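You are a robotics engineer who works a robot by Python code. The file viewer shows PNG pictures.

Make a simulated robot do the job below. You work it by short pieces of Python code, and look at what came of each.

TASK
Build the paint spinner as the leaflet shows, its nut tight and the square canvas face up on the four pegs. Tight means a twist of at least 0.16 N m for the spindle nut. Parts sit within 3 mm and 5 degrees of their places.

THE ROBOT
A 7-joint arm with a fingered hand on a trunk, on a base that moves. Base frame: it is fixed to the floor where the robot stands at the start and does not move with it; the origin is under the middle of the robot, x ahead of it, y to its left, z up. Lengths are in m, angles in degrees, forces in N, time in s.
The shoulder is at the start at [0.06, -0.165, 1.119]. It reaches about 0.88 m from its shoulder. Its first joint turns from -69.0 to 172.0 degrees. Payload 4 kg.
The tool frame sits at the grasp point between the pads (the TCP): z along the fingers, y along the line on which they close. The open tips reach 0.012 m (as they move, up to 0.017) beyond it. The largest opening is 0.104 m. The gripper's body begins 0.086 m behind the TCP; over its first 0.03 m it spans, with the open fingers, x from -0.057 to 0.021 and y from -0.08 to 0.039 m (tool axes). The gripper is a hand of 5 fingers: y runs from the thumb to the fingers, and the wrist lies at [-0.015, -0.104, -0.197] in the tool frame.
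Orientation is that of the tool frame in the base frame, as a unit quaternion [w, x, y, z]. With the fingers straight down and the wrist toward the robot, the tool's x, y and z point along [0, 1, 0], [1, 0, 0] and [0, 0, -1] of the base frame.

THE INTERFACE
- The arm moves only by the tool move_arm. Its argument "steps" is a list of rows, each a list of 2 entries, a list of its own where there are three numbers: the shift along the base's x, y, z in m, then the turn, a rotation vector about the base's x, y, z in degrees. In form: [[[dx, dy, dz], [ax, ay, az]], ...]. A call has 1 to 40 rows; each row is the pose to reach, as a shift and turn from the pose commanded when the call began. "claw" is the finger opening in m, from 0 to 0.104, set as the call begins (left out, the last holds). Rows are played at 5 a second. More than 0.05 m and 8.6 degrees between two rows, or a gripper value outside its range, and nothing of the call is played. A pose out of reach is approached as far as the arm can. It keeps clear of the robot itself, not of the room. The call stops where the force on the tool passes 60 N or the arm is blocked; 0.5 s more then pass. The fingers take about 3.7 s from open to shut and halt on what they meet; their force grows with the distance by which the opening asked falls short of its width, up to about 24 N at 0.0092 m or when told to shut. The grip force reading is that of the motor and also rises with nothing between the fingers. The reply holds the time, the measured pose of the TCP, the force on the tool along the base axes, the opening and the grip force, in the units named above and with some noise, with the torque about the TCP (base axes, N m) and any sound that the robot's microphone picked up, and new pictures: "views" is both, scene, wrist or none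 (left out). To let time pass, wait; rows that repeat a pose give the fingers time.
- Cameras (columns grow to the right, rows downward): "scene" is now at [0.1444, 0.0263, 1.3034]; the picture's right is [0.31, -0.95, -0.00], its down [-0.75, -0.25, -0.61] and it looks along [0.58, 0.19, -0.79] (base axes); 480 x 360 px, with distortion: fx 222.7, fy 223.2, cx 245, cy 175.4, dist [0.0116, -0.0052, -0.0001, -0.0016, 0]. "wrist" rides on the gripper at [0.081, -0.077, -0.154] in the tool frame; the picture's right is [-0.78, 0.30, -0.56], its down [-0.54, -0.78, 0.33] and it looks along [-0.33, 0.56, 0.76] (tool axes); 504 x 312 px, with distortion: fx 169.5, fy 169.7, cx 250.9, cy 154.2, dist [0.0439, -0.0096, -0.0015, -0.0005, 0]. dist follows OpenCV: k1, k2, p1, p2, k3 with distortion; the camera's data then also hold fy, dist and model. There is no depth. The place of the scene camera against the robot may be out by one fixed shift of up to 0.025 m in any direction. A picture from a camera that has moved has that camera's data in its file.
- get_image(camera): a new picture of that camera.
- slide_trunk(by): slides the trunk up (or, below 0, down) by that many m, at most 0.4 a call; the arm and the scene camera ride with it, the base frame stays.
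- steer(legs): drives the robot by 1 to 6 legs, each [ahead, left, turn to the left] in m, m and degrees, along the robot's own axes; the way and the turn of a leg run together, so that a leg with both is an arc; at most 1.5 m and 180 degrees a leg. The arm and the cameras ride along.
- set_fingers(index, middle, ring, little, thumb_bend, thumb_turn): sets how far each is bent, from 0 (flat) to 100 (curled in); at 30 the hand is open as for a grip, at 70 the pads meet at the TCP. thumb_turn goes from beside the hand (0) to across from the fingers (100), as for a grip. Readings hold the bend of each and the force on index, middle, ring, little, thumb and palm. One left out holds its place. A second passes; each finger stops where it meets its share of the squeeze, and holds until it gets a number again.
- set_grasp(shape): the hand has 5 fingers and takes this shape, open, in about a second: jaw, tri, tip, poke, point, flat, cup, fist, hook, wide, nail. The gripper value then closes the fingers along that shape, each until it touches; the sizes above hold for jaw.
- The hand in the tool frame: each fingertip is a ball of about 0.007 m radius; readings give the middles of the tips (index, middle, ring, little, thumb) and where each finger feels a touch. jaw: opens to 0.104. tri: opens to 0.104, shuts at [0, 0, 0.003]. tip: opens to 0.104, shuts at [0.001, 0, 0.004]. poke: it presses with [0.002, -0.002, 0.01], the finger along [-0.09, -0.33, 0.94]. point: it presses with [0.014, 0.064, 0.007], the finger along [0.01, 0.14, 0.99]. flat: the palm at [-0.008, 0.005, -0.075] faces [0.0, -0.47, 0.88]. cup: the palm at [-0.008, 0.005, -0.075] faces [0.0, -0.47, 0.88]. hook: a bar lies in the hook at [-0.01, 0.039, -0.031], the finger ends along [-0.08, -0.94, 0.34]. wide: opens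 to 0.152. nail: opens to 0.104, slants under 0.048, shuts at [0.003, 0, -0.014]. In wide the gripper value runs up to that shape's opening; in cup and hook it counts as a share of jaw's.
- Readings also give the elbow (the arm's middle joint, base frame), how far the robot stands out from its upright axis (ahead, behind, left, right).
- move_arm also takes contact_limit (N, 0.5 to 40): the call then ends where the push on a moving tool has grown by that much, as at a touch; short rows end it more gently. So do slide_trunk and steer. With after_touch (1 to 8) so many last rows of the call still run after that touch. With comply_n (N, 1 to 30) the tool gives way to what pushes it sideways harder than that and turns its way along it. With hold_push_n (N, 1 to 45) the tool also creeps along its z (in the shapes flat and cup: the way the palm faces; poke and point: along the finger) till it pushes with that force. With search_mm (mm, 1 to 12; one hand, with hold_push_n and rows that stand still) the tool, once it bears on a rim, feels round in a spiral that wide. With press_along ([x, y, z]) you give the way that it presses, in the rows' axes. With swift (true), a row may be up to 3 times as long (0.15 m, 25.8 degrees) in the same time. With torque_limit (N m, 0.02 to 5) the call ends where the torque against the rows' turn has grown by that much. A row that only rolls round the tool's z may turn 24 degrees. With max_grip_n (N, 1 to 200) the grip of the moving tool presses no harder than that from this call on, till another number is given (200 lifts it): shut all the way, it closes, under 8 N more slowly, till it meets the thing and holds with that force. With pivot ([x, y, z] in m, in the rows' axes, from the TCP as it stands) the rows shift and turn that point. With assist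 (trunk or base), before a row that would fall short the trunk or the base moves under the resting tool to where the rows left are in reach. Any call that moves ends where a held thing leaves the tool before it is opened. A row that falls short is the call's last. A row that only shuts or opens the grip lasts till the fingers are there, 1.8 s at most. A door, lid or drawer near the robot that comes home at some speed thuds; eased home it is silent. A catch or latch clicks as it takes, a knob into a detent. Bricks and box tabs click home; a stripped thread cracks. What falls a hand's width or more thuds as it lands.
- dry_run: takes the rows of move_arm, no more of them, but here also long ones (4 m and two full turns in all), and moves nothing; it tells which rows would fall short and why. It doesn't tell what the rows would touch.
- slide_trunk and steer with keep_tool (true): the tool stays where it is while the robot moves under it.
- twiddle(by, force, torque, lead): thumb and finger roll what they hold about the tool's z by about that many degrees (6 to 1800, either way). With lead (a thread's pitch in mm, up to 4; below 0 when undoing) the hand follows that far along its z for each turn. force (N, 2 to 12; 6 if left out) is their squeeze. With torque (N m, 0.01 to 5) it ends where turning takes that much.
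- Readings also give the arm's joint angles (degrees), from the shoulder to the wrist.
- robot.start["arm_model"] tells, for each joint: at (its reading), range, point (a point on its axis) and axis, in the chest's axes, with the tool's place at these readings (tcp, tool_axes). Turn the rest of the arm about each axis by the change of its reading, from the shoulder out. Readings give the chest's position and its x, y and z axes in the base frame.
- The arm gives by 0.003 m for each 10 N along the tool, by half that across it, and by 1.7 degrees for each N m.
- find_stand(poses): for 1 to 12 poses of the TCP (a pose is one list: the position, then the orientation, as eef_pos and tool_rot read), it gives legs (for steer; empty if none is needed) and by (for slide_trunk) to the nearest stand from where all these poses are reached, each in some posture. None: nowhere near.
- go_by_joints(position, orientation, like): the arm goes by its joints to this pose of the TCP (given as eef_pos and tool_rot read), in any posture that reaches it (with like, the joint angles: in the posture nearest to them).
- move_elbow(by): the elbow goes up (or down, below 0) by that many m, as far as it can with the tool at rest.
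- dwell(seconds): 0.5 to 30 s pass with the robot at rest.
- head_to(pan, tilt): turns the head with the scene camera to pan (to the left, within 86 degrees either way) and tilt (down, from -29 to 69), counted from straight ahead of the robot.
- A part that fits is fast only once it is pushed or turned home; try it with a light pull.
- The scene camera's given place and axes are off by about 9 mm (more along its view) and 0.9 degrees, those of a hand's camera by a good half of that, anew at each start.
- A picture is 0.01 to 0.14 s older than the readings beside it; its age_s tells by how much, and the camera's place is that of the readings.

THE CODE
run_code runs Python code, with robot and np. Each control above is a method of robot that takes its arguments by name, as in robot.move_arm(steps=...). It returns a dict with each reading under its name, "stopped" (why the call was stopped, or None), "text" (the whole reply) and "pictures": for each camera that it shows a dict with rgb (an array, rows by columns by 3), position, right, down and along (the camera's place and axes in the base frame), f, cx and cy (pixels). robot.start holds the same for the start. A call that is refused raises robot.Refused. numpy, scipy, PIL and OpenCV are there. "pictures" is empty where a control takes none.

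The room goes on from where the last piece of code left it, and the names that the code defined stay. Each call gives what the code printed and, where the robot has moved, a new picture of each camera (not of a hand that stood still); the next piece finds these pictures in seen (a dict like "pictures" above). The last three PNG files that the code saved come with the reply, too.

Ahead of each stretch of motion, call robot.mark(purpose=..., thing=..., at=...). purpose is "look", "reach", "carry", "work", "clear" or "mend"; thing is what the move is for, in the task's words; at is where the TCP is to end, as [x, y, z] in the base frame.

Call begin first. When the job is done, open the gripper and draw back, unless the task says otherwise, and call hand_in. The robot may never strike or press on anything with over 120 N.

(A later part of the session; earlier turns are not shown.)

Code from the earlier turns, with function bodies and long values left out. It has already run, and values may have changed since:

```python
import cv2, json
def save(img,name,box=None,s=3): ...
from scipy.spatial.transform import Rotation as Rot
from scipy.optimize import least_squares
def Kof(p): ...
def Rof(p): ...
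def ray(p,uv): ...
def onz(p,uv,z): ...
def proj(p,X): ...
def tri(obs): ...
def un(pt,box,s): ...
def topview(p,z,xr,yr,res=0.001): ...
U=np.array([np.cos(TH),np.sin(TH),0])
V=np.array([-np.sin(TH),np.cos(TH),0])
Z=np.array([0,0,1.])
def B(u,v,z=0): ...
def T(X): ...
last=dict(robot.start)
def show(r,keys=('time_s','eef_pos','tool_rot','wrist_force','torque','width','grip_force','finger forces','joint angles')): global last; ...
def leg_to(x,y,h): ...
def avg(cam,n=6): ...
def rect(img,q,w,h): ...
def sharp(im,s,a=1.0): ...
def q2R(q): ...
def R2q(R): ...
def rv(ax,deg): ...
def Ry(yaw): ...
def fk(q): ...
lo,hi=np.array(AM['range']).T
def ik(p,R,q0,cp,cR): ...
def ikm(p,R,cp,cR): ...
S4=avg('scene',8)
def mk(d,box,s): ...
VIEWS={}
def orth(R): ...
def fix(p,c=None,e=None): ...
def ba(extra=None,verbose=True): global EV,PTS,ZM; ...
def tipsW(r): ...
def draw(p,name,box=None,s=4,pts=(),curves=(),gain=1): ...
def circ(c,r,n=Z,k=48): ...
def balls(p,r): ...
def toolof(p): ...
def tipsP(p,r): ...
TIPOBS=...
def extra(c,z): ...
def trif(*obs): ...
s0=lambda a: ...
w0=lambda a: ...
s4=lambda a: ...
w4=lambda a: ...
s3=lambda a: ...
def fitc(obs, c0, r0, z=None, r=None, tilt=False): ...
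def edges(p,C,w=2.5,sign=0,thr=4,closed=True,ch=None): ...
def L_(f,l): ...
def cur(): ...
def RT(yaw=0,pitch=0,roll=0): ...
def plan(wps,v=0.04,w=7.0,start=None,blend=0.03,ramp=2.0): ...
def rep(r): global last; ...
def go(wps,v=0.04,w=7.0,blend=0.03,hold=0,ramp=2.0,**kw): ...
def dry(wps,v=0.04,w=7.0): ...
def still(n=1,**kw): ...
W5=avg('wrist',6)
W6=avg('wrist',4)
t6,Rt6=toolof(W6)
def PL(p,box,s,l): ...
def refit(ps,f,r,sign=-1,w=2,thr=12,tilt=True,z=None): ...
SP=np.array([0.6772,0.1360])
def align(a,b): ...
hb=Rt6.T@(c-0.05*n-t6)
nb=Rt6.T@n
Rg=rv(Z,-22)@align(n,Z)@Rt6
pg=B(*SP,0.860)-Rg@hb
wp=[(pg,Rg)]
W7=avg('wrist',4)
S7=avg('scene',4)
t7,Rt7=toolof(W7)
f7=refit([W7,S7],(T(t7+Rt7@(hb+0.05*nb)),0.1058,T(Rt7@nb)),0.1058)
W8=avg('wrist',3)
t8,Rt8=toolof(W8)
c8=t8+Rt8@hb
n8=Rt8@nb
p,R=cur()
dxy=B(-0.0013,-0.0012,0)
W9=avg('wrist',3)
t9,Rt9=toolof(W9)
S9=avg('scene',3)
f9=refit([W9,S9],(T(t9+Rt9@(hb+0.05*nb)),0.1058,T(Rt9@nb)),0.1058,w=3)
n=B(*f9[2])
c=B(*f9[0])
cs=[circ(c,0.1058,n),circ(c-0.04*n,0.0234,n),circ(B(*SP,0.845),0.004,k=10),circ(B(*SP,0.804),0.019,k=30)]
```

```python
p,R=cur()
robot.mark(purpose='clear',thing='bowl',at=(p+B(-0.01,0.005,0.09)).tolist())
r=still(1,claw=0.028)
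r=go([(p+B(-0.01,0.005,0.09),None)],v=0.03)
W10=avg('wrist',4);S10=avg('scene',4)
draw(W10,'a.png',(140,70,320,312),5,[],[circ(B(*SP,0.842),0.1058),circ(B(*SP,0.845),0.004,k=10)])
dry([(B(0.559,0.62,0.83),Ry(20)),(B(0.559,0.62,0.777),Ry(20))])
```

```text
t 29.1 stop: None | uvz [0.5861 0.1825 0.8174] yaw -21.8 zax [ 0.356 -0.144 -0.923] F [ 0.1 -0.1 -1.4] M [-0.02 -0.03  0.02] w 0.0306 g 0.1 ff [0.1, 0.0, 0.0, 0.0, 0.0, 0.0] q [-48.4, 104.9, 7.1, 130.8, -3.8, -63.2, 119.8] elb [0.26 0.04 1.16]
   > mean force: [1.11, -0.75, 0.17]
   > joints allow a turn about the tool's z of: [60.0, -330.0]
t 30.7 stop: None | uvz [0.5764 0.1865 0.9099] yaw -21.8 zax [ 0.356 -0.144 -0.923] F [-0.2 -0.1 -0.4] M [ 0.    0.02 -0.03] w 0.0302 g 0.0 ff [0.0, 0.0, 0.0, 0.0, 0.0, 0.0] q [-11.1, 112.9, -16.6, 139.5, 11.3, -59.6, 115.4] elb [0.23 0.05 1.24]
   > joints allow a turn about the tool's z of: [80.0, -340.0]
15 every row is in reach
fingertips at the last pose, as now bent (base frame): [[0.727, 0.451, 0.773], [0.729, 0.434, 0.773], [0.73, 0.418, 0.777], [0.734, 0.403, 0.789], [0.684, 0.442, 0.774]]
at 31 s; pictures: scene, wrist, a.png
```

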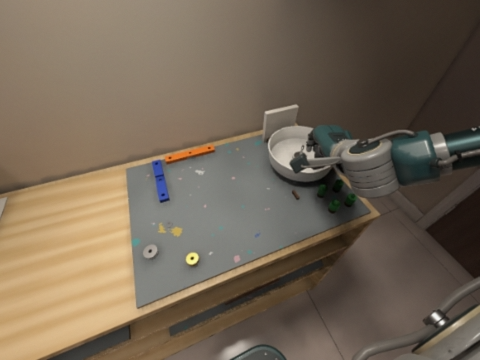

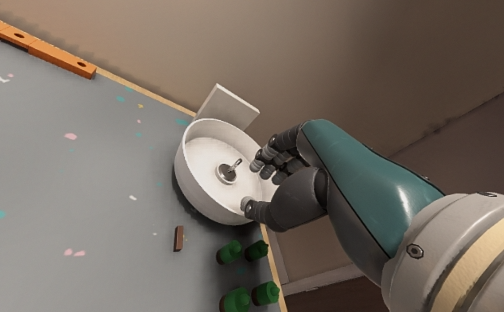

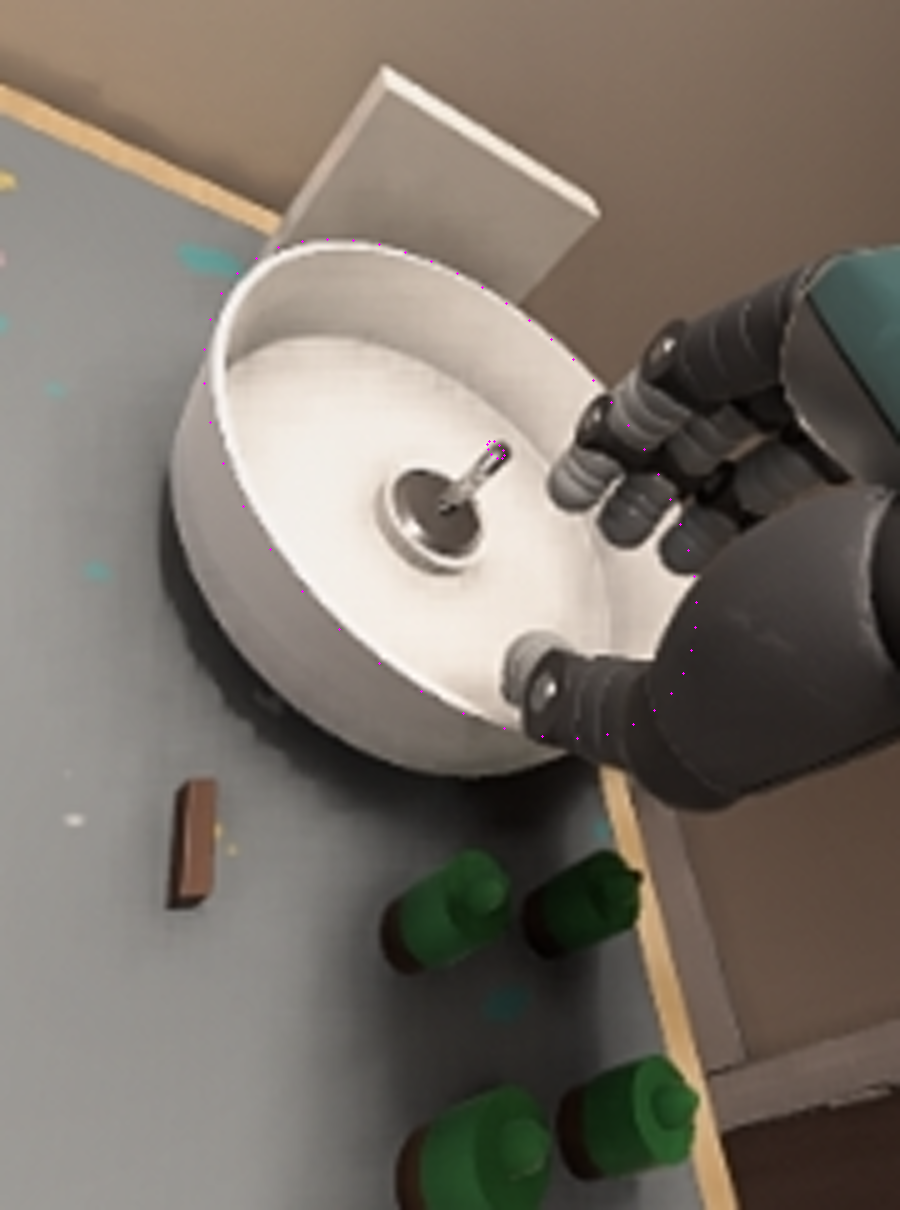

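```python
sp0=np.array([0.5593,0.6208])
robot.mark(purpose='reach',thing='spacer',at=B(*sp0,0.778).tolist())
r=rep(robot.set_grasp(shape='tri'));print(r['fingertips'])
r=go([(B(0.58,0.40,0.90),RT(5,8)),(B(*sp0,0.825),Ry(20))],claw=0.055,blend=0.06);R11=r;print(r['fingertips'])
W11=avg('wrist',4);S11=avg('scene',2);print(T(toolof(W11)[0]))
draw(W11,'a.png',(100,0,400,312),4,[np.array(list(PTS.values()))],[circ(B(*sp0,0.7764),0.016)]+balls(W11,r))
draw(W11,'b.png',(190,150,290,240),10,[],[circ(B(*sp0,0.7764),0.016)])
```

```text
t 31.6 stop: None | uvz [0.5764 0.1865 0.9096] yaw -21.8 zax [ 0.356 -0.144 -0.923] F [ 0.5 -0.5  0.1] M [-0.    0.01 -0.01] w 0.0971 g 0.1 ff [0.0, 0.0, 0.1, 0.0, 0.1, 0.1] q [-11.2, 112.8, -16.6, 139.5, 11.2, -59.7, 115.4] elb [0.23 0.05 1.24]
[[0.0084, 0.0566, 0.0026], [-0.0089, 0.0577, 0.0048], [-0.0254, -0.0065, -0.0517], [-0.0367, -0.0078, -0.0566], [-0.0002, -0.0573, 0.0018]]
t 36.0 stop: None | uvz [0.5582 0.6214 0.8227] yaw 19.9 zax [ 0.002  0.004 -1.   ] F [-0.4  0.7  0.2] M [ 0.02  0.01 -0.01] w 0.0542 g 0.2 ff [0.0, 0.0, 0.0, 0.0, 0.0, 0.0] q [42.3, 16.7, -62.6, 121.4, 18.9, -97.9, 52.9] elb [0.42 0.29 0.88]
   > joints allow a turn about the tool's z of: [30.0, -230.0]
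[[0.0086, 0.0345, 0.0042], [-0.0093, 0.0348, 0.0038], [-0.024, -0.0076, -0.0562], [-0.0375, -0.0087, -0.0613], [-0.0006, -0.035, 0.0029]]
[0.5592 0.6206 0.8238]
at 36 s; pictures: scene, wrist, a.png, b.png
```

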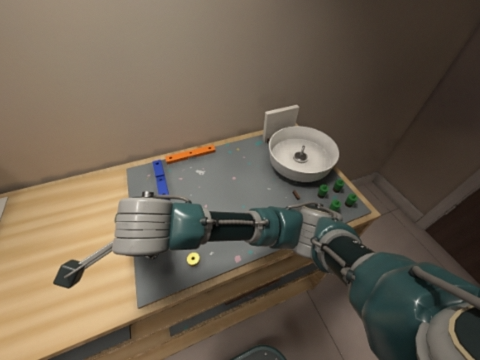

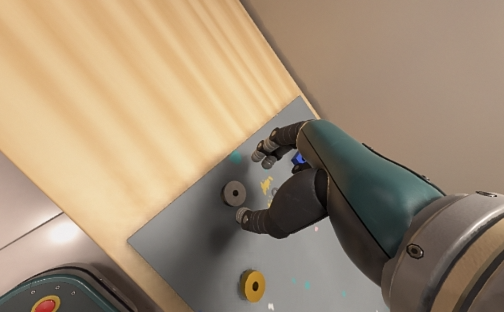

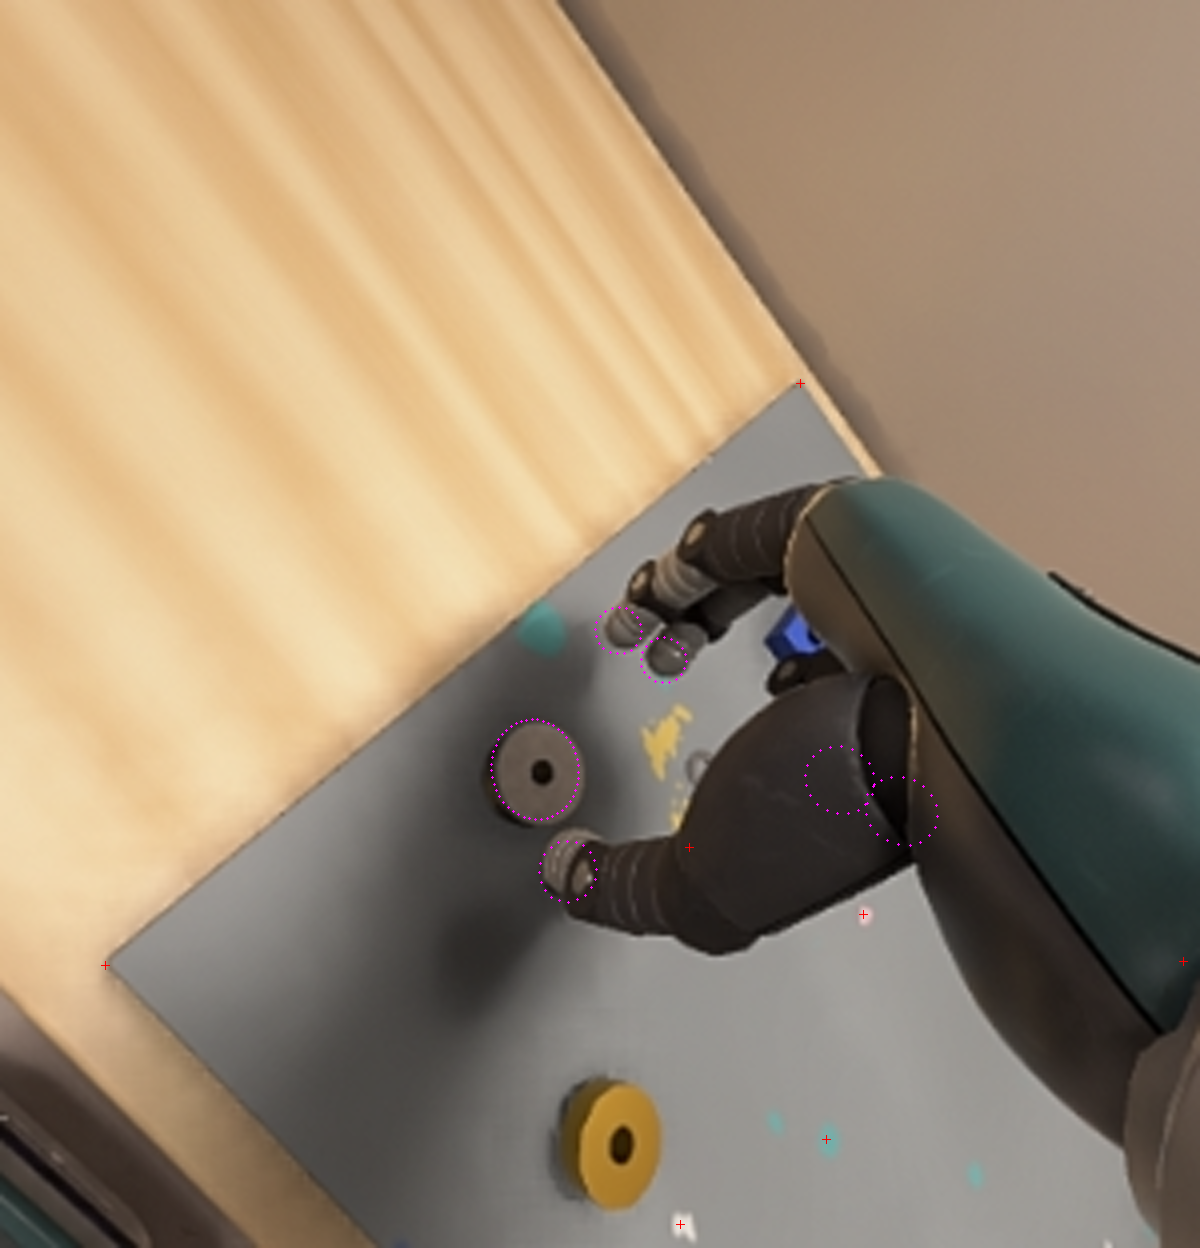

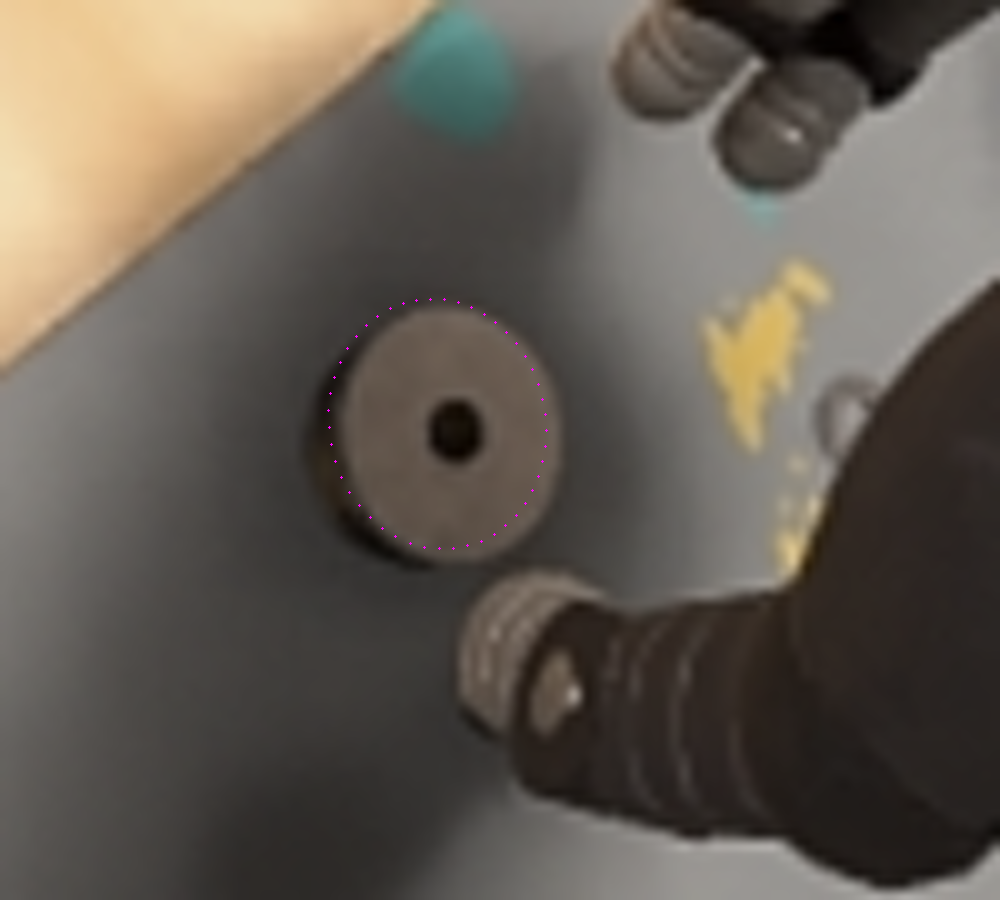

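```python
VIEWS['W11']=('w',W11,mk(dict(BL=(800,383),FL=(106,964),wh=(683,1226),t1=(828,1140),p3=(865,914)),(100,0),4))
VIEWS['W10']=('w',W10,mk(dict(tc=(208,260),wo=(74,820)),(140,70),5))
del VIEWS['W10']
TIPOBS.append(('w',W11,tipsP(W11,R11)[[0,1]],np.array([un(a,(190,150),10) for a in [(664,70),(768,140)]]),0.8))
ba(extra)
fs=refit([W11,S4],((0.5585,0.619,0.776),0.0165,(0,0,1)),None,sign=0,thr=5,tilt=False);print('spacer',fs)
fs=refit([W11],((0.5585,0.619,0.776),0.0165,(0,0,1)),None,sign=0,thr=5,tilt=False,z=ZM+0.010);print('spacer',fs)
print('spacer hole',trif((W11,un((456,430),(190,150),10)),s4((300,906)),s0((213,268)),s3((988,512))))
print('nut hole',trif((W11,un((621,1145),(100,0),4)),s4((511,942)),s0((251,353)),s3((1093,524)),w4((53,520))))
print('spindle top',trif(s4((1063,383)),w4((729,557)),(W6,un((882,990),(180,50),6)),w0((786,392)),(W9,un((778,548),(190,70),9)),(W10,un((501,451),(140,70),5))))
fr=refit([W10,S11],((0.6765,0.1335,0.842),0.1058,(0,0,1)),None,sign=-1,thr=10,tilt=True);print('rim',fr)
def chest(): return np.array(last['chest position']),np.array(last['chest axes']).T
def ik_el(p,R,ez,q0,cp=None,cR=None):
    if cp is None: cp,cR=chest()
    pc=cR.T@(p-cp);Rc=cR.T@R
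    def f(q):
        a,b,pts=fk(q);return np.r_[(a-pc)*100,Rot.from_matrix(b@Rc.T).as_rotvec()*30,((cp+cR@pts[3])[2]-ez)*3]
    s=least_squares(f,np.clip(q0,lo+1,hi-1),bounds=(lo,hi));return s.x.round(0),round(np.linalg.norm(s.fun[:6]),2),T(cp+cR@fk(s.x)[2][3]).round(3)
print(last['chest position'])
for ez in (0.84,0.88,0.92,0.96,1.0): print(ik_el(B(*sp0,0.778),Ry(20),ez,last['joint angles']))
```

```text
rms 0.6094162015678555 max 2.7521240318594664 ZM 0.7660319913868974 +- 0.001240069813621466
s [-10.7604   6.4769  10.9683] [1.172  1.2443 0.4   ] [1.5424 1.8036 1.4491]
w [-4.6329  0.7963  2.8148] [-0.3542  0.0499 -0.5109] [0.594  0.7078 1.2525] [0.1403 0.1169 0.1136]
spacer (array([0.5584, 0.6192, 0.7796]), np.float64(0.016012302543618365), array([0., 0., 1.]), np.float64(0.33852142902097526))
spacer (array([0.5599, 0.6182, 0.776 ]), np.float64(0.016290672338050628), array([0., 0., 1.]), np.float64(0.1942291502111867))
spacer hole (array([0.5594, 0.6197, 0.7767]), np.float64(0.8))
nut hole (array([0.5022, 0.5326, 0.7803]), np.float64(0.6))
spindle top (array([0.6765, 0.136 , 0.8448]), np.float64(2.7))
rim (array([0.677 , 0.1347, 0.8429]), np.float64(0.10499822210890936), array([-0.0046,  0.0048,  1.    ]), np.float64(1.481845378509766))
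[0.2692, 0.4781, 1.1207]
(array([ 31.,  15., -58., 119.,  10., -93.,  44.]), np.float64(0.0), array([0.365, 0.298, 0.84 ]))
(array([ 41.,  20., -68., 119.,  17., -90.,  56.]), np.float64(0.0), array([0.406, 0.271, 0.88 ]))
(array([ 50.,  23., -78., 119.,  22., -87.,  65.]), np.float64(0.0), array([0.437, 0.256, 0.92 ]))
(array([ 59.,  24., -87., 119.,  26., -83.,  73.]), np.float64(0.0), array([0.462, 0.251, 0.96 ]))
(array([ 68.,  24., -96., 119.,  29., -79.,  81.]), np.float64(0.0), array([0.482, 0.252, 1.   ]))
at 36 s; pictures: none, as the robot has not moved
```

```python
sp0=np.array([0.5592,0.6190])
r=go([(B(*sp0,0.7785),Ry(20))],v=0.015,claw=0.044)
r=still(2,claw=0.0,max_grip_n=14);print(r['fingertips'])
W12=avg('wrist',3);print(T(toolof(W12)[0]))
draw(W12,'a.png',(210,135,300,225),10,[],[circ(B(*sp0,0.778),0.016)]+balls(W12,r))
```

```text
t 37.5 stop: None | uvz [0.56   0.6181 0.7799] yaw 20.2 zax [ 0.003  0.005 -1.   ] F [-0.1 -0.5  2. ] M [ 0.01 -0.02  0.01] w 0.0441 g 0.1 ff [0.4, 0.6, 0.0, 0.1, 0.5, 0.0] q [38.2, 19.0, -65.0, 118.8, 15.2, -91.1, 52.6] elb [0.39 0.28 0.87]
   > touch: [[0.0133, 0.0303, 0.0122], [-0.0128, 0.0269, 0.0116], -, -, [0.0046, -0.033, 0.0116]]
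   > joints allow a turn about the tool's z of: [30.0, -230.0]
t 39.5 stop: None | uvz [0.5602 0.6205 0.781 ] yaw 20.2 zax [ 0.004  0.007 -1.   ] F [0.9 0.5 2.5] M [ 0.09 -0.05  0.  ] w 0.0222 g 13.4 ff [10.8, 5.1, 0.0, 0.0, 13.0, 0.0] q [38.2, 19.0, -64.9, 118.9, 15.2, -91.0, 52.6] elb [0.39 0.28 0.87]
   > mean force: [0.62, 0.08, 2.81]
   > touch: [[0.0086, 0.0168, 0.0069], [-0.0074, 0.0117, 0.0021], -, -, [-0.0006, -0.0163, 0.0029]]
   > joints allow a turn about the tool's z of: [30.0, -230.0]
[[0.0089, 0.0192, 0.0046], [-0.0096, 0.015, 0.0029], [-0.0253, -0.0068, -0.0613], [-0.0361, -0.0069, -0.0665], [-0.0008, -0.0212, 0.0027]]
[0.5601 0.6189 0.7815]
at 40 s; pictures: scene, wrist, a.png
```

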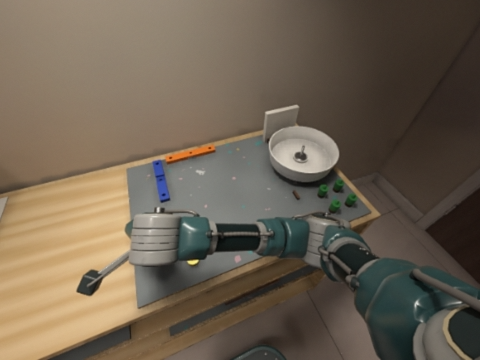

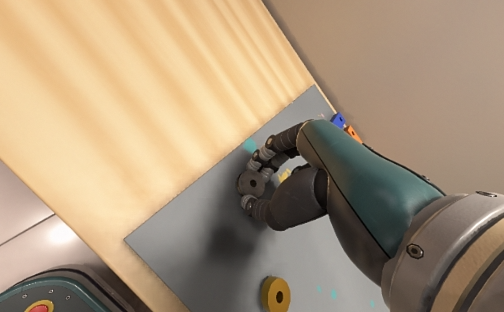

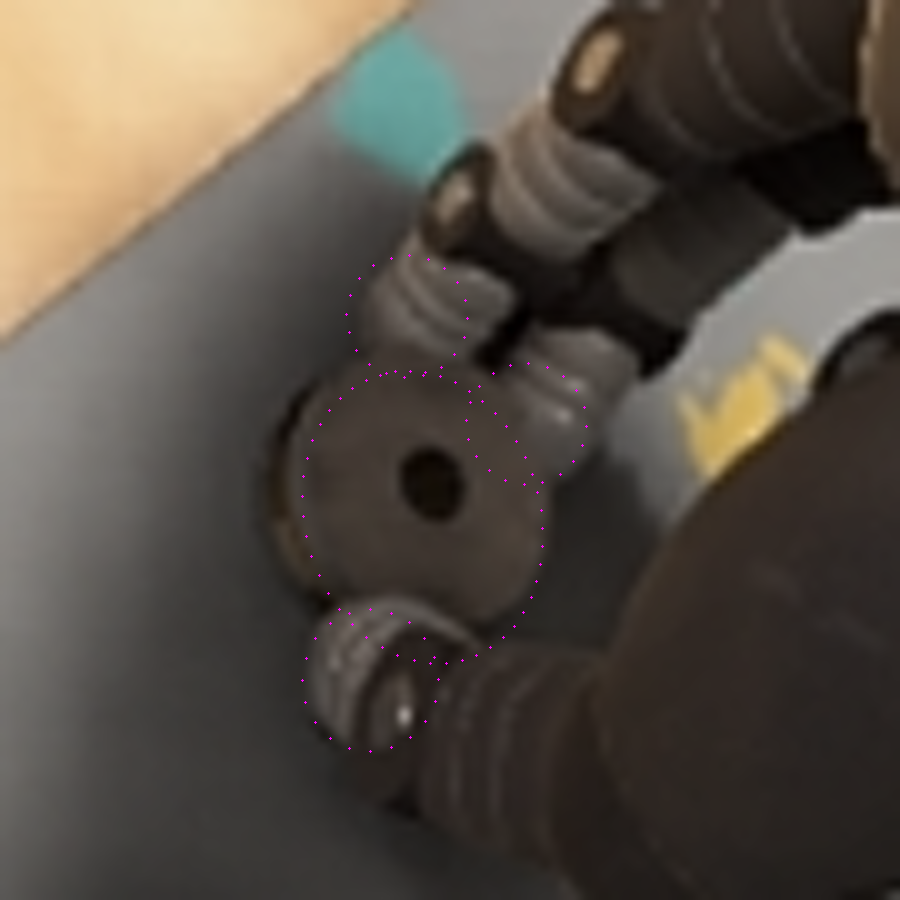

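```python
robot.mark(purpose='carry',thing='spacer',at=B(*SP,0.818).tolist())
p,R=cur()
r=go([(p+0.05*Z,None)],v=0.02);print(r['fingertips']);R13=r
W13=avg('wrist',6);t13,Rt13=toolof(W13)
draw(W13,'a.png',(215,145,295,225),12,[],[circ(t13+Rt13@[0.003,-0.001,0.003],0.016)],gain=1.6)
```

```text
t 40.9 stop: None | uvz [0.5593 0.6194 0.8306] yaw 20.2 zax [-0.003 -0.001 -1.   ] F [ 0.1 -0.6 -0.6] M [-0.01  0.02 -0.01] w 0.0228 g 14.0 ff [8.2, 4.9, 0.1, 0.0, 13.3, 0.0] q [42.9, 16.8, -62.1, 122.0, 20.0, -98.7, 52.5] elb [0.42 0.29 0.88]
   > touch: [[0.0081, 0.0148, 0.0038], [-0.0064, 0.0108, 0.0028], -, -, [-0.0004, -0.0165, 0.0028]]
   > joints allow a turn about the tool's z of: [30.0, -230.0]
[[0.0089, 0.0192, 0.0046], [-0.0096, 0.015, 0.0029], [-0.0247, -0.0038, -0.0653], [-0.0377, -0.0051, -0.0705], [-0.0008, -0.0212, 0.0027]]
at 41 s; pictures: scene, wrist, a.png
```

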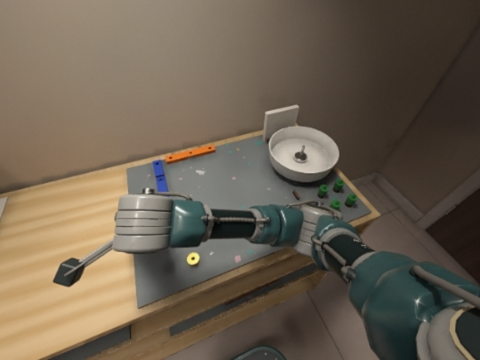

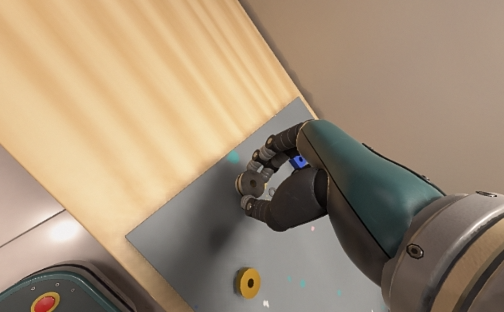

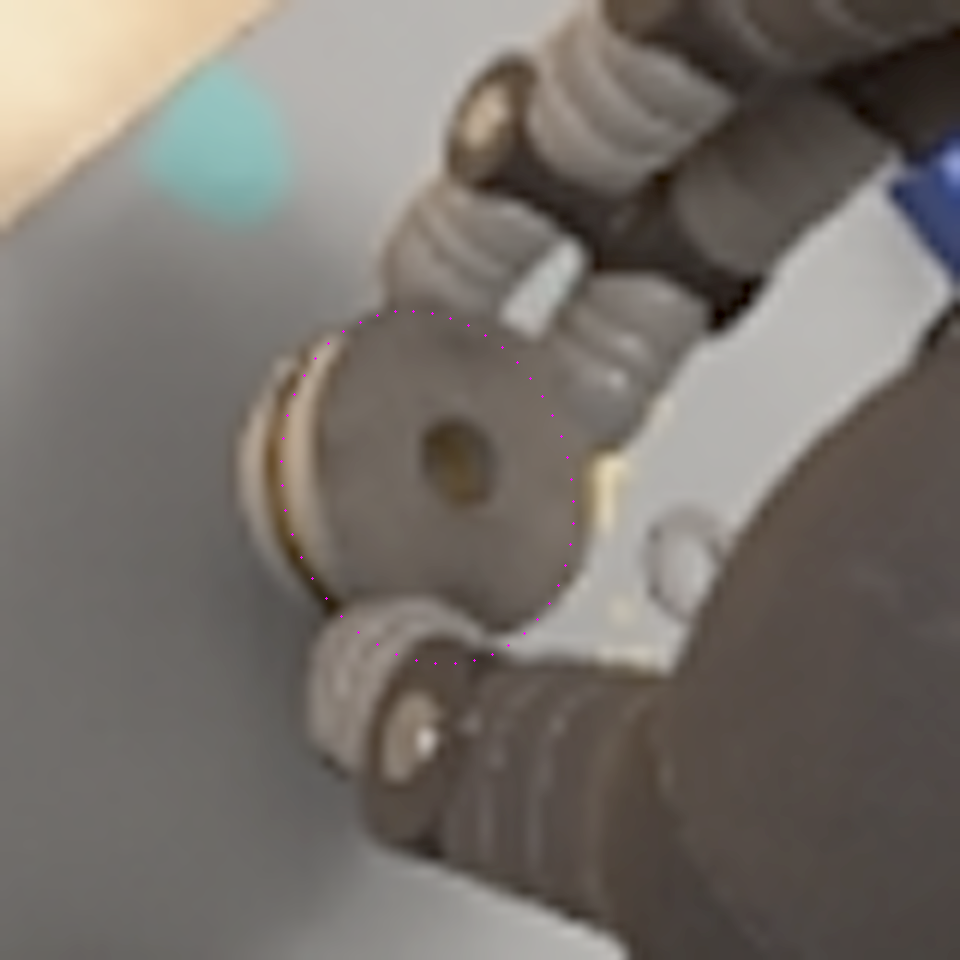

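```python
def extra(c,z): return np.concatenate([((proj(fix(p,c[t]),X)-uv)/s).ravel() for t,p,X,uv,s in TIPOBS]+[[(z-0.7683)/0.0007]])
ba(extra)
fs=refit([W11,S4],((0.5585,0.619,0.779),0.016,(0,0,1)),None,sign=0,thr=5,tilt=False);print('spacer',fs)
o=[PL(W13,(215,145),12,[(318,450),(345,340),(420,305),(505,325),(590,480),(580,570),(510,630),(335,555)])]
for tl in (False,True):
    f=fitc(o,T(t13),0.016,r=0.016,tilt=tl);print(f,Rt13.T@(B(*f[0])-t13))
    n=B(*f[2]);c=B(*f[0])
    draw(W13,'b.png' if tl else 'a.png',(215,145,295,225),12,[c],[circ(c,0.016,n),circ(c-0.012*n,0.016,n),circ(c,0.0043,n,16)],gain=1.6)
SPO=[s4((1063,383)),w4((729,557)),(W6,un((882,990),(180,50),6)),w0((786,392)),(W9,un((778,548),(190,70),9)),(W10,un((501,451),(140,70),5))]
print(trif(*SPO))
fr=refit([W10,S11],((0.6765,0.1335,0.842),0.1058,(0,0,1)),None,sign=-1,thr=10,tilt=False);print('rim',fr)
```

```text
rms 0.6250297675679298 max 3.0410992997633457 ZM 0.767636837473649 +- 0.0008637275897378517
s [-11.0969   6.8233  10.2428] [1.1861 1.252  0.4019] [1.5487 1.7979 1.4322]
w [-4.5586  0.4837  1.4942] [-0.3747  0.032  -0.5128] [0.59   0.7051 1.1164] [0.1407 0.1161 0.1141]
spacer (array([0.5577, 0.6195, 0.7806]), np.float64(0.016008234862532895), array([0., 0., 1.]), np.float64(0.2985338672042921))
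(array([0.5623, 0.6192, 0.8243]), 0.016, array([0., 0., 1.]), np.float64(0.3742685067486949)) [-0.0004  0.003   0.0058]
(array([0.5625, 0.6192, 0.8239]), 0.016, array([-0.0011,  0.0093,  1.    ]), np.float64(0.37460910415841614)) [-0.0006  0.0032  0.0062]
(array([0.6759, 0.1365, 0.8455]), np.float64(2.6))
rim (array([0.6758, 0.1358, 0.8443]), np.float64(0.10526359474769661), array([0., 0., 1.]), np.float64(1.4926537756712654))
at 41 s; pictures: a.png, b.png
```

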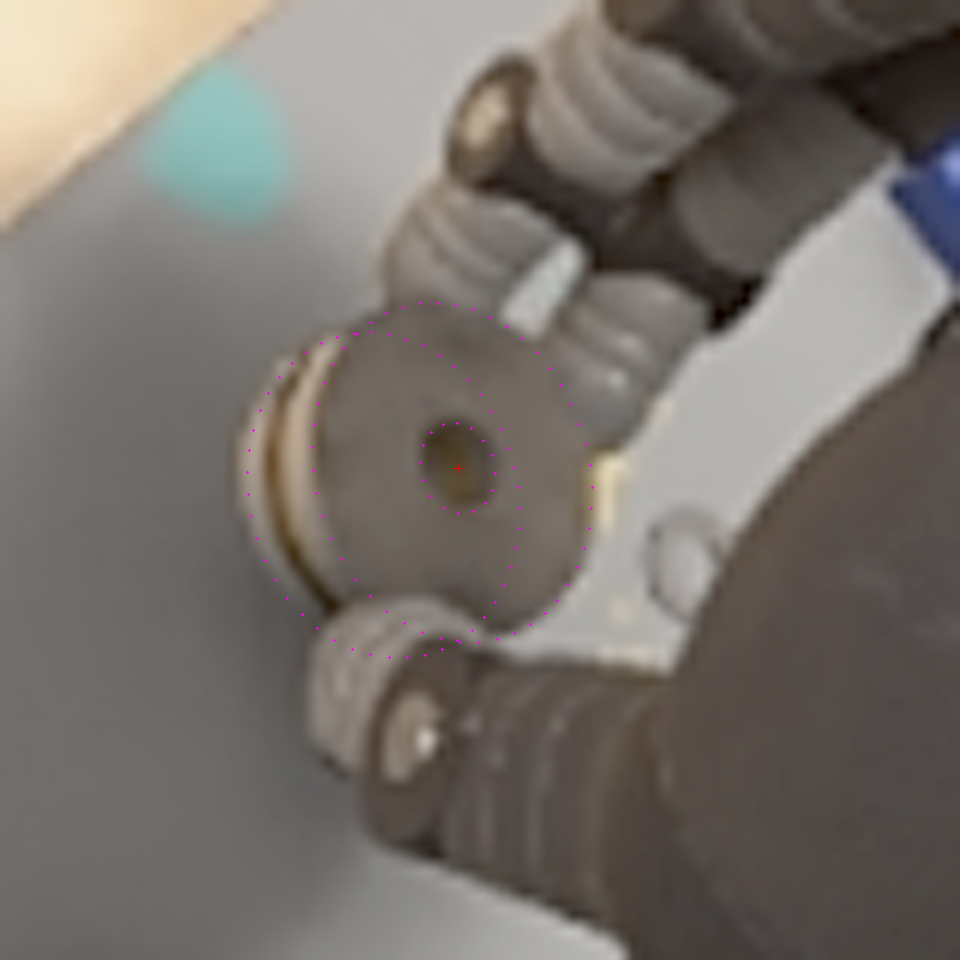

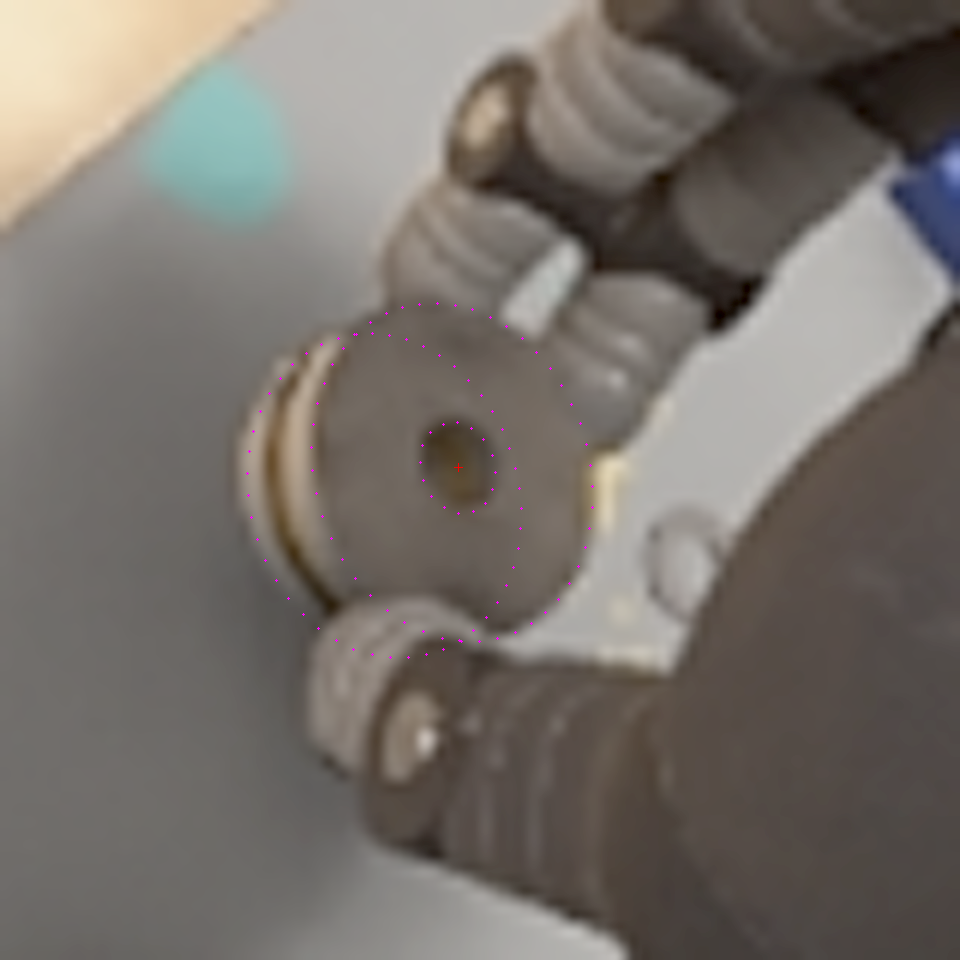

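```python
def intool(p,uv,z):
    t,R=toolof(p);q=fix(p);o=R.T@(q['position']-t);d=R.T@ray(q,uv);return o+d*(z-o[2])/d[2]
hs=intool(W13,un((457,463),(215,145),12),0.001);print(hs)
SP=np.array([0.6760,0.1355]);Rg=Ry(40)
pg=B(*SP,0.846+0.013+0.034)-Rg@hs
r=go([(B(0.60,0.45,0.90),Ry(25)),(pg,Rg)],blend=0.06)
W14=avg('wrist',6);S14=avg('scene',4);t14,Rt14=toolof(W14);print(T(t14+Rt14@hs))
cs=[circ(B(*SP,0.8443),0.1053),circ(B(*SP,0.846),0.004,k=10),circ(B(*SP,0.805),0.019,k=30)]
draw(W14,'a.png',(195,150,285,230),12,[B(*SP,0.805)],cs,gain=1.2);draw(W14,'b.png',(140,110,310,280),6,[],cs)
```

```text
[0.0024 0.0009 0.001 ]
t 44.3 stop: None | uvz [0.674  0.1332 0.8929] yaw 40.0 zax [ 0.004  0.001 -1.   ] F [-0.4  0.3 -0.1] M [ 0.04  0.   -0.03] w 0.0228 g 14.2 ff [8.1, 5.1, 0.0, 0.1, 13.3, 0.0] q [38.2, 66.0, -22.4, 83.5, 90.5, -74.9, -37.2] elb [0.29 0.06 1.02]
   > touch: [[0.0066, 0.0153, 0.004], [-0.0074, 0.0117, 0.003], -, -, [0.0002, -0.0154, 0.0037]]
   > joints allow a turn about the tool's z of: [210.0, -120.0]
[0.6752 0.1358 0.8913]
at 44 s; pictures: scene, wrist, a.png, b.png
```

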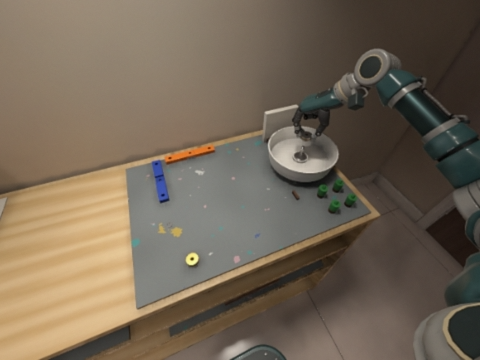

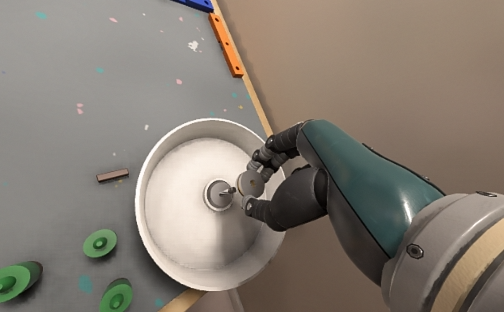

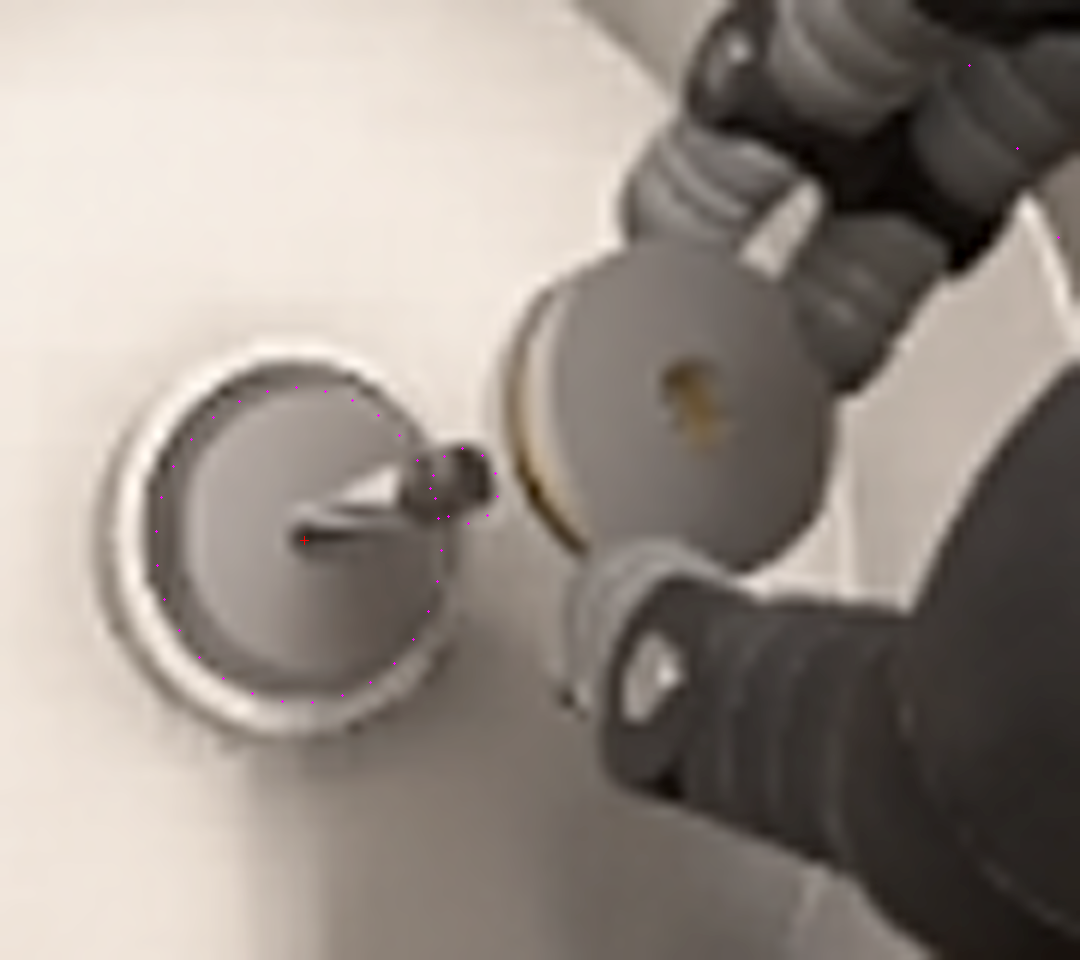

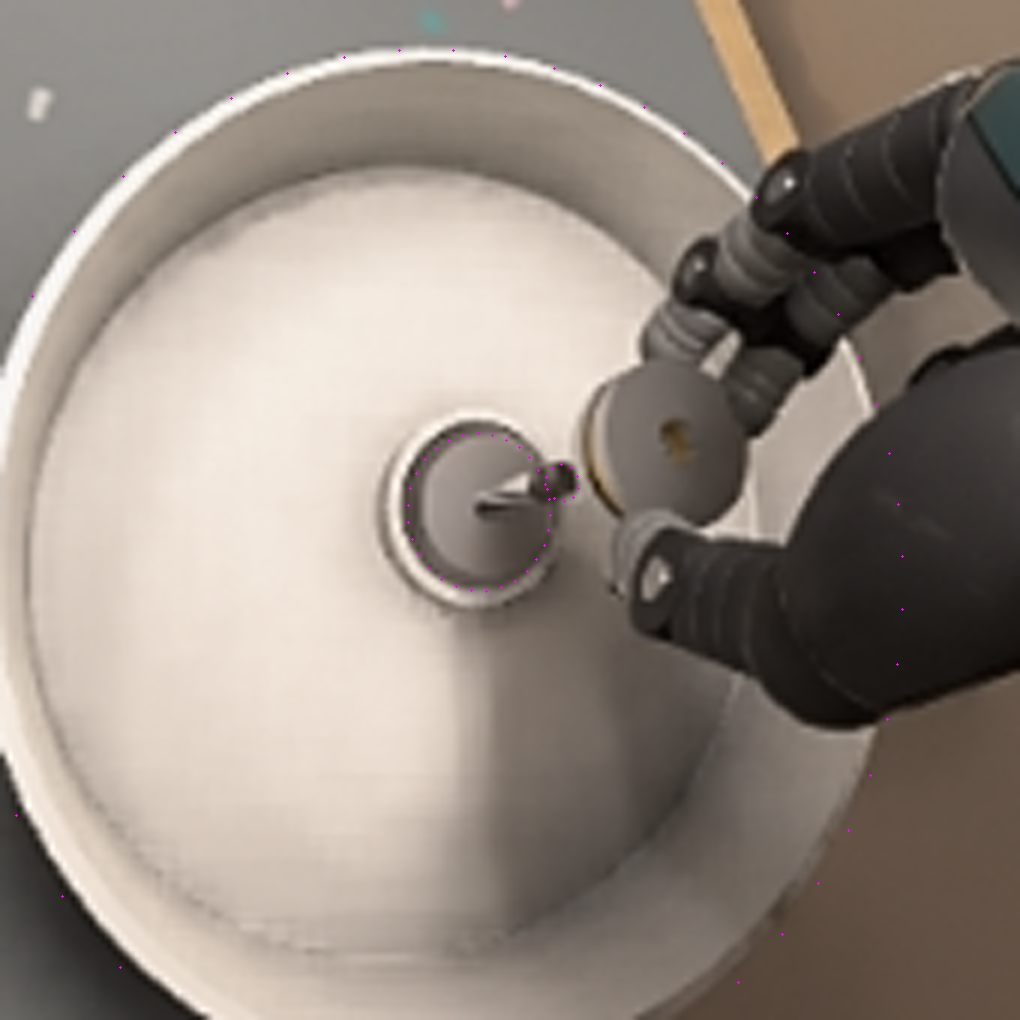

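```python
def patch(q,c,half,res=0.0005,z=None):
    a=np.arange(-half,half+1e-9,res);A,Bb=np.meshgrid(-a,-a,indexing='ij')
    P=np.array(c)+A.reshape(-1,1)*U+Bb.reshape(-1,1)*V
    cc=(P-q['position'])@Rof(q);x=cc[:,0]/cc[:,2];y=cc[:,1]/cc[:,2];r2=x*x+y*y
    k1,k2,p1,p2,k3=q['dist'];g=1+k1*r2+k2*r2**2
    u=q['f']*(x*g+2*p1*x*y+p2*(r2+2*x*x))+q['cx'];v=q['fy']*(y*g+p1*(r2+2*y*y)+2*p2*x*y)+q['cy']
    ok=(cc[:,2]>0.02).all() and r2.max()<3 and u.min()>0 and v.min()>0 and u.max()<q['rgb'].shape[1]-1 and v.max()<q['rgb'].shape[0]-1
    return cv2.remap(q['rgb'],u.reshape(A.shape).astype('f4'),v.reshape(A.shape).astype('f4'),cv2.INTER_CUBIC),P.reshape(*A.shape,3),ok
def blob(q,c,half=0.014):
    im,P,ok=patch(q,c,half)
    if not ok: return None
    im=im.astype(float);bd=np.concatenate([im[0],im[-1],im[:,0],im[:,-1]]);bg=np.median(bd,0)
    d=np.linalg.norm(im-bg,axis=2);mx=d.max()
    if mx<18 or np.linalg.norm(bd-bg,axis=1).max()>0.4*mx: return None
    w=np.clip(d-0.35*mx,0,0.35*mx);X=(P*w[...,None]).sum((0,1))/w.sum()
    if np.linalg.norm(X-c)>0.005: return None
    return proj(q,X)[0]
cand={k:v for k,v in PTS.items() if k in('pk','wh','t1','p2','p3','tc','tf','wo','tp')}
for k,(p,uv) in dict(a1=(W14,(179.5,81.5)),a2=(W14,(100,70.5)),a3=(W14,(193.5,46)),a4=(W5,(111,207.5)),a5=(W5,(179,93.5)),a6=(W5,(165,119.5)),a7=(W14,(162.5,30))).items(): cand[k]=onz(fix(p),uv,ZM)
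def addview(name,p):
    o=VIEWS[name][2] if name in VIEWS else {}
    for k,c in cand.items():
        uv=blob(fix(p),PTS.get(k,c),0.02 if k in('a3','pk','tc') else 0.014)
        if uv is not None:o[k]=uv
    if len(o)>=2: VIEWS[name]=('w',p,o)
    return list(o)
for nme in ('W4','W5','W6','W7','W8','W9','W10','W11','W12','W13','W14'): print(nme,addview(nme,globals()[nme]))
ba(extra)
for k,e in EV.items(): print(k,T(e[:3])*1e3,np.degrees(e[3:]))
def trie(*obs):
    X,e=tri([(fix(globals()[n],None,EV.get(n)),np.array(uv)) for n,uv in obs]);return T(X),e
print(trie(('W4',w4((729,557))[1]),('W6',un((884,990),(180,50),6)),('W8',un((574,470),(220,100),12)),('W9',un((778,546),(190,70),9)),('W10',un((502,450),(140,70),5)),('W14',un((465,476),(195,150),12))))
print(trie(('W9',un((618,690),(190,70),9)),('W10',un((440,510),(140,70),5)),('W14',un((318,528),(195,150),12))))
draw(S14,'a.png',(280,110,335,170),16,[t14+Rt14@hs],[circ(t14+Rt14@hs,0.016),circ(t14+Rt14@hs-0.0125*Z,0.016),circ(B(*SP,0.846),0.004,k=10),circ(B(*SP,0.805),0.019,k=30)])
```

```text
W4 ['FR', 'BL', 'pk', 'wh', 'ye', 'bl', 't1', 'p2', 'p3', 'tc', 'tf', 'wo', 'wb', 'tp', 'a4', 'a5']
W5 ['BL', 'wh', 'ye', 'bl', 't1', 'p2', 'p3', 'wb', 'a4', 'a5', 'a6']
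W6 ['p3', 't1', 'wh', 'a4', 'a5', 'a6']
W7 ['p2', 'wo', 'a1']
W8 ['p2', 'wo', 'a1']
W9 ['p2', 'wo', 'a1']
W10 ['p2', 'wo', 'a1']
W11 ['BL', 'FL', 'wh', 't1', 'p3', 'a2', 'a4']
W12 []
W13 ['t1', 'a2', 'a4']
W14 ['p2', 'p3', 't1', 'wo', 'a1', 'a2', 'a3', 'a5', 'a6', 'a7']
rms 0.5642128269845789 max 3.0236413292339295 ZM 0.768185961724469 +- 0.0005658773476888533
s [-11.5504   7.2148   9.4576] [1.1906 1.2707 0.4198] [1.3973 1.7721 1.2655]
w [-4.7371  0.2717  0.4617] [-0.4059 -0.0328 -0.4449] [0.522  0.5523 0.7549] [0.0949 0.0981 0.0764]
S0 [ 4.9219  2.9347 -0.7683] [ 0.1283 -0.1188  0.0443]
W0 [-0.5169 -0.2791 -0.7556] [-0.0236  0.0585 -0.0713]
S4 [-0.0907  0.1364  0.0513] [-0.0119  0.0603  0.0186]
W4 [-0.0035 -0.2233 -0.0577] [-0.0537  0.0229 -0.0117]
S3 [-0.2038 -1.0344  0.3909] [ 0.0276 -0.0824 -0.0994]
W5 [-0.0238 -0.2689  0.3842] [-0.0586  0.0144  0.0428]
W11 [0.077  0.0112 0.0355] [-0.0017 -0.0363 -0.0088]
W6 [ 0.1286  0.0401 -0.1074] [ 0.0012 -0.0037  0.009 ]
W7 [ 0.0547 -0.2366  0.2501] [-0.0273 -0.0192 -0.0076]
W8 [0.2908 0.4471 0.1068] [ 0.0217 -0.0261  0.0547]
W9 [ 0.0234  0.4605 -0.3265] [ 0.0315  0.0131 -0.0281]
W10 [ 0.139  -0.1381 -0.0643] [-0.0158  0.0001  0.0052]
W13 [-0.2327  0.1209 -0.2675] [ 0.0533  0.0218 -0.0143]
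W14 [-0.6584 -0.3369  0.1442] [0.0141 0.0605 0.0034]
(array([0.6755, 0.1363, 0.8453]), [array([0. , 0.1]), array([ 2.6, -0.5]), array([-0.7,  0.4]), array([-1.2,  0.8]), array([-0.9,  0.6]), array([ 0.1, -0.2])])
(array([0.6756, 0.1361, 0.8074]), [array([0.2, 0.3]), array([-0.2, -0.2]), array([ 0., -0.])])
at 44 s; pictures: a.png
```

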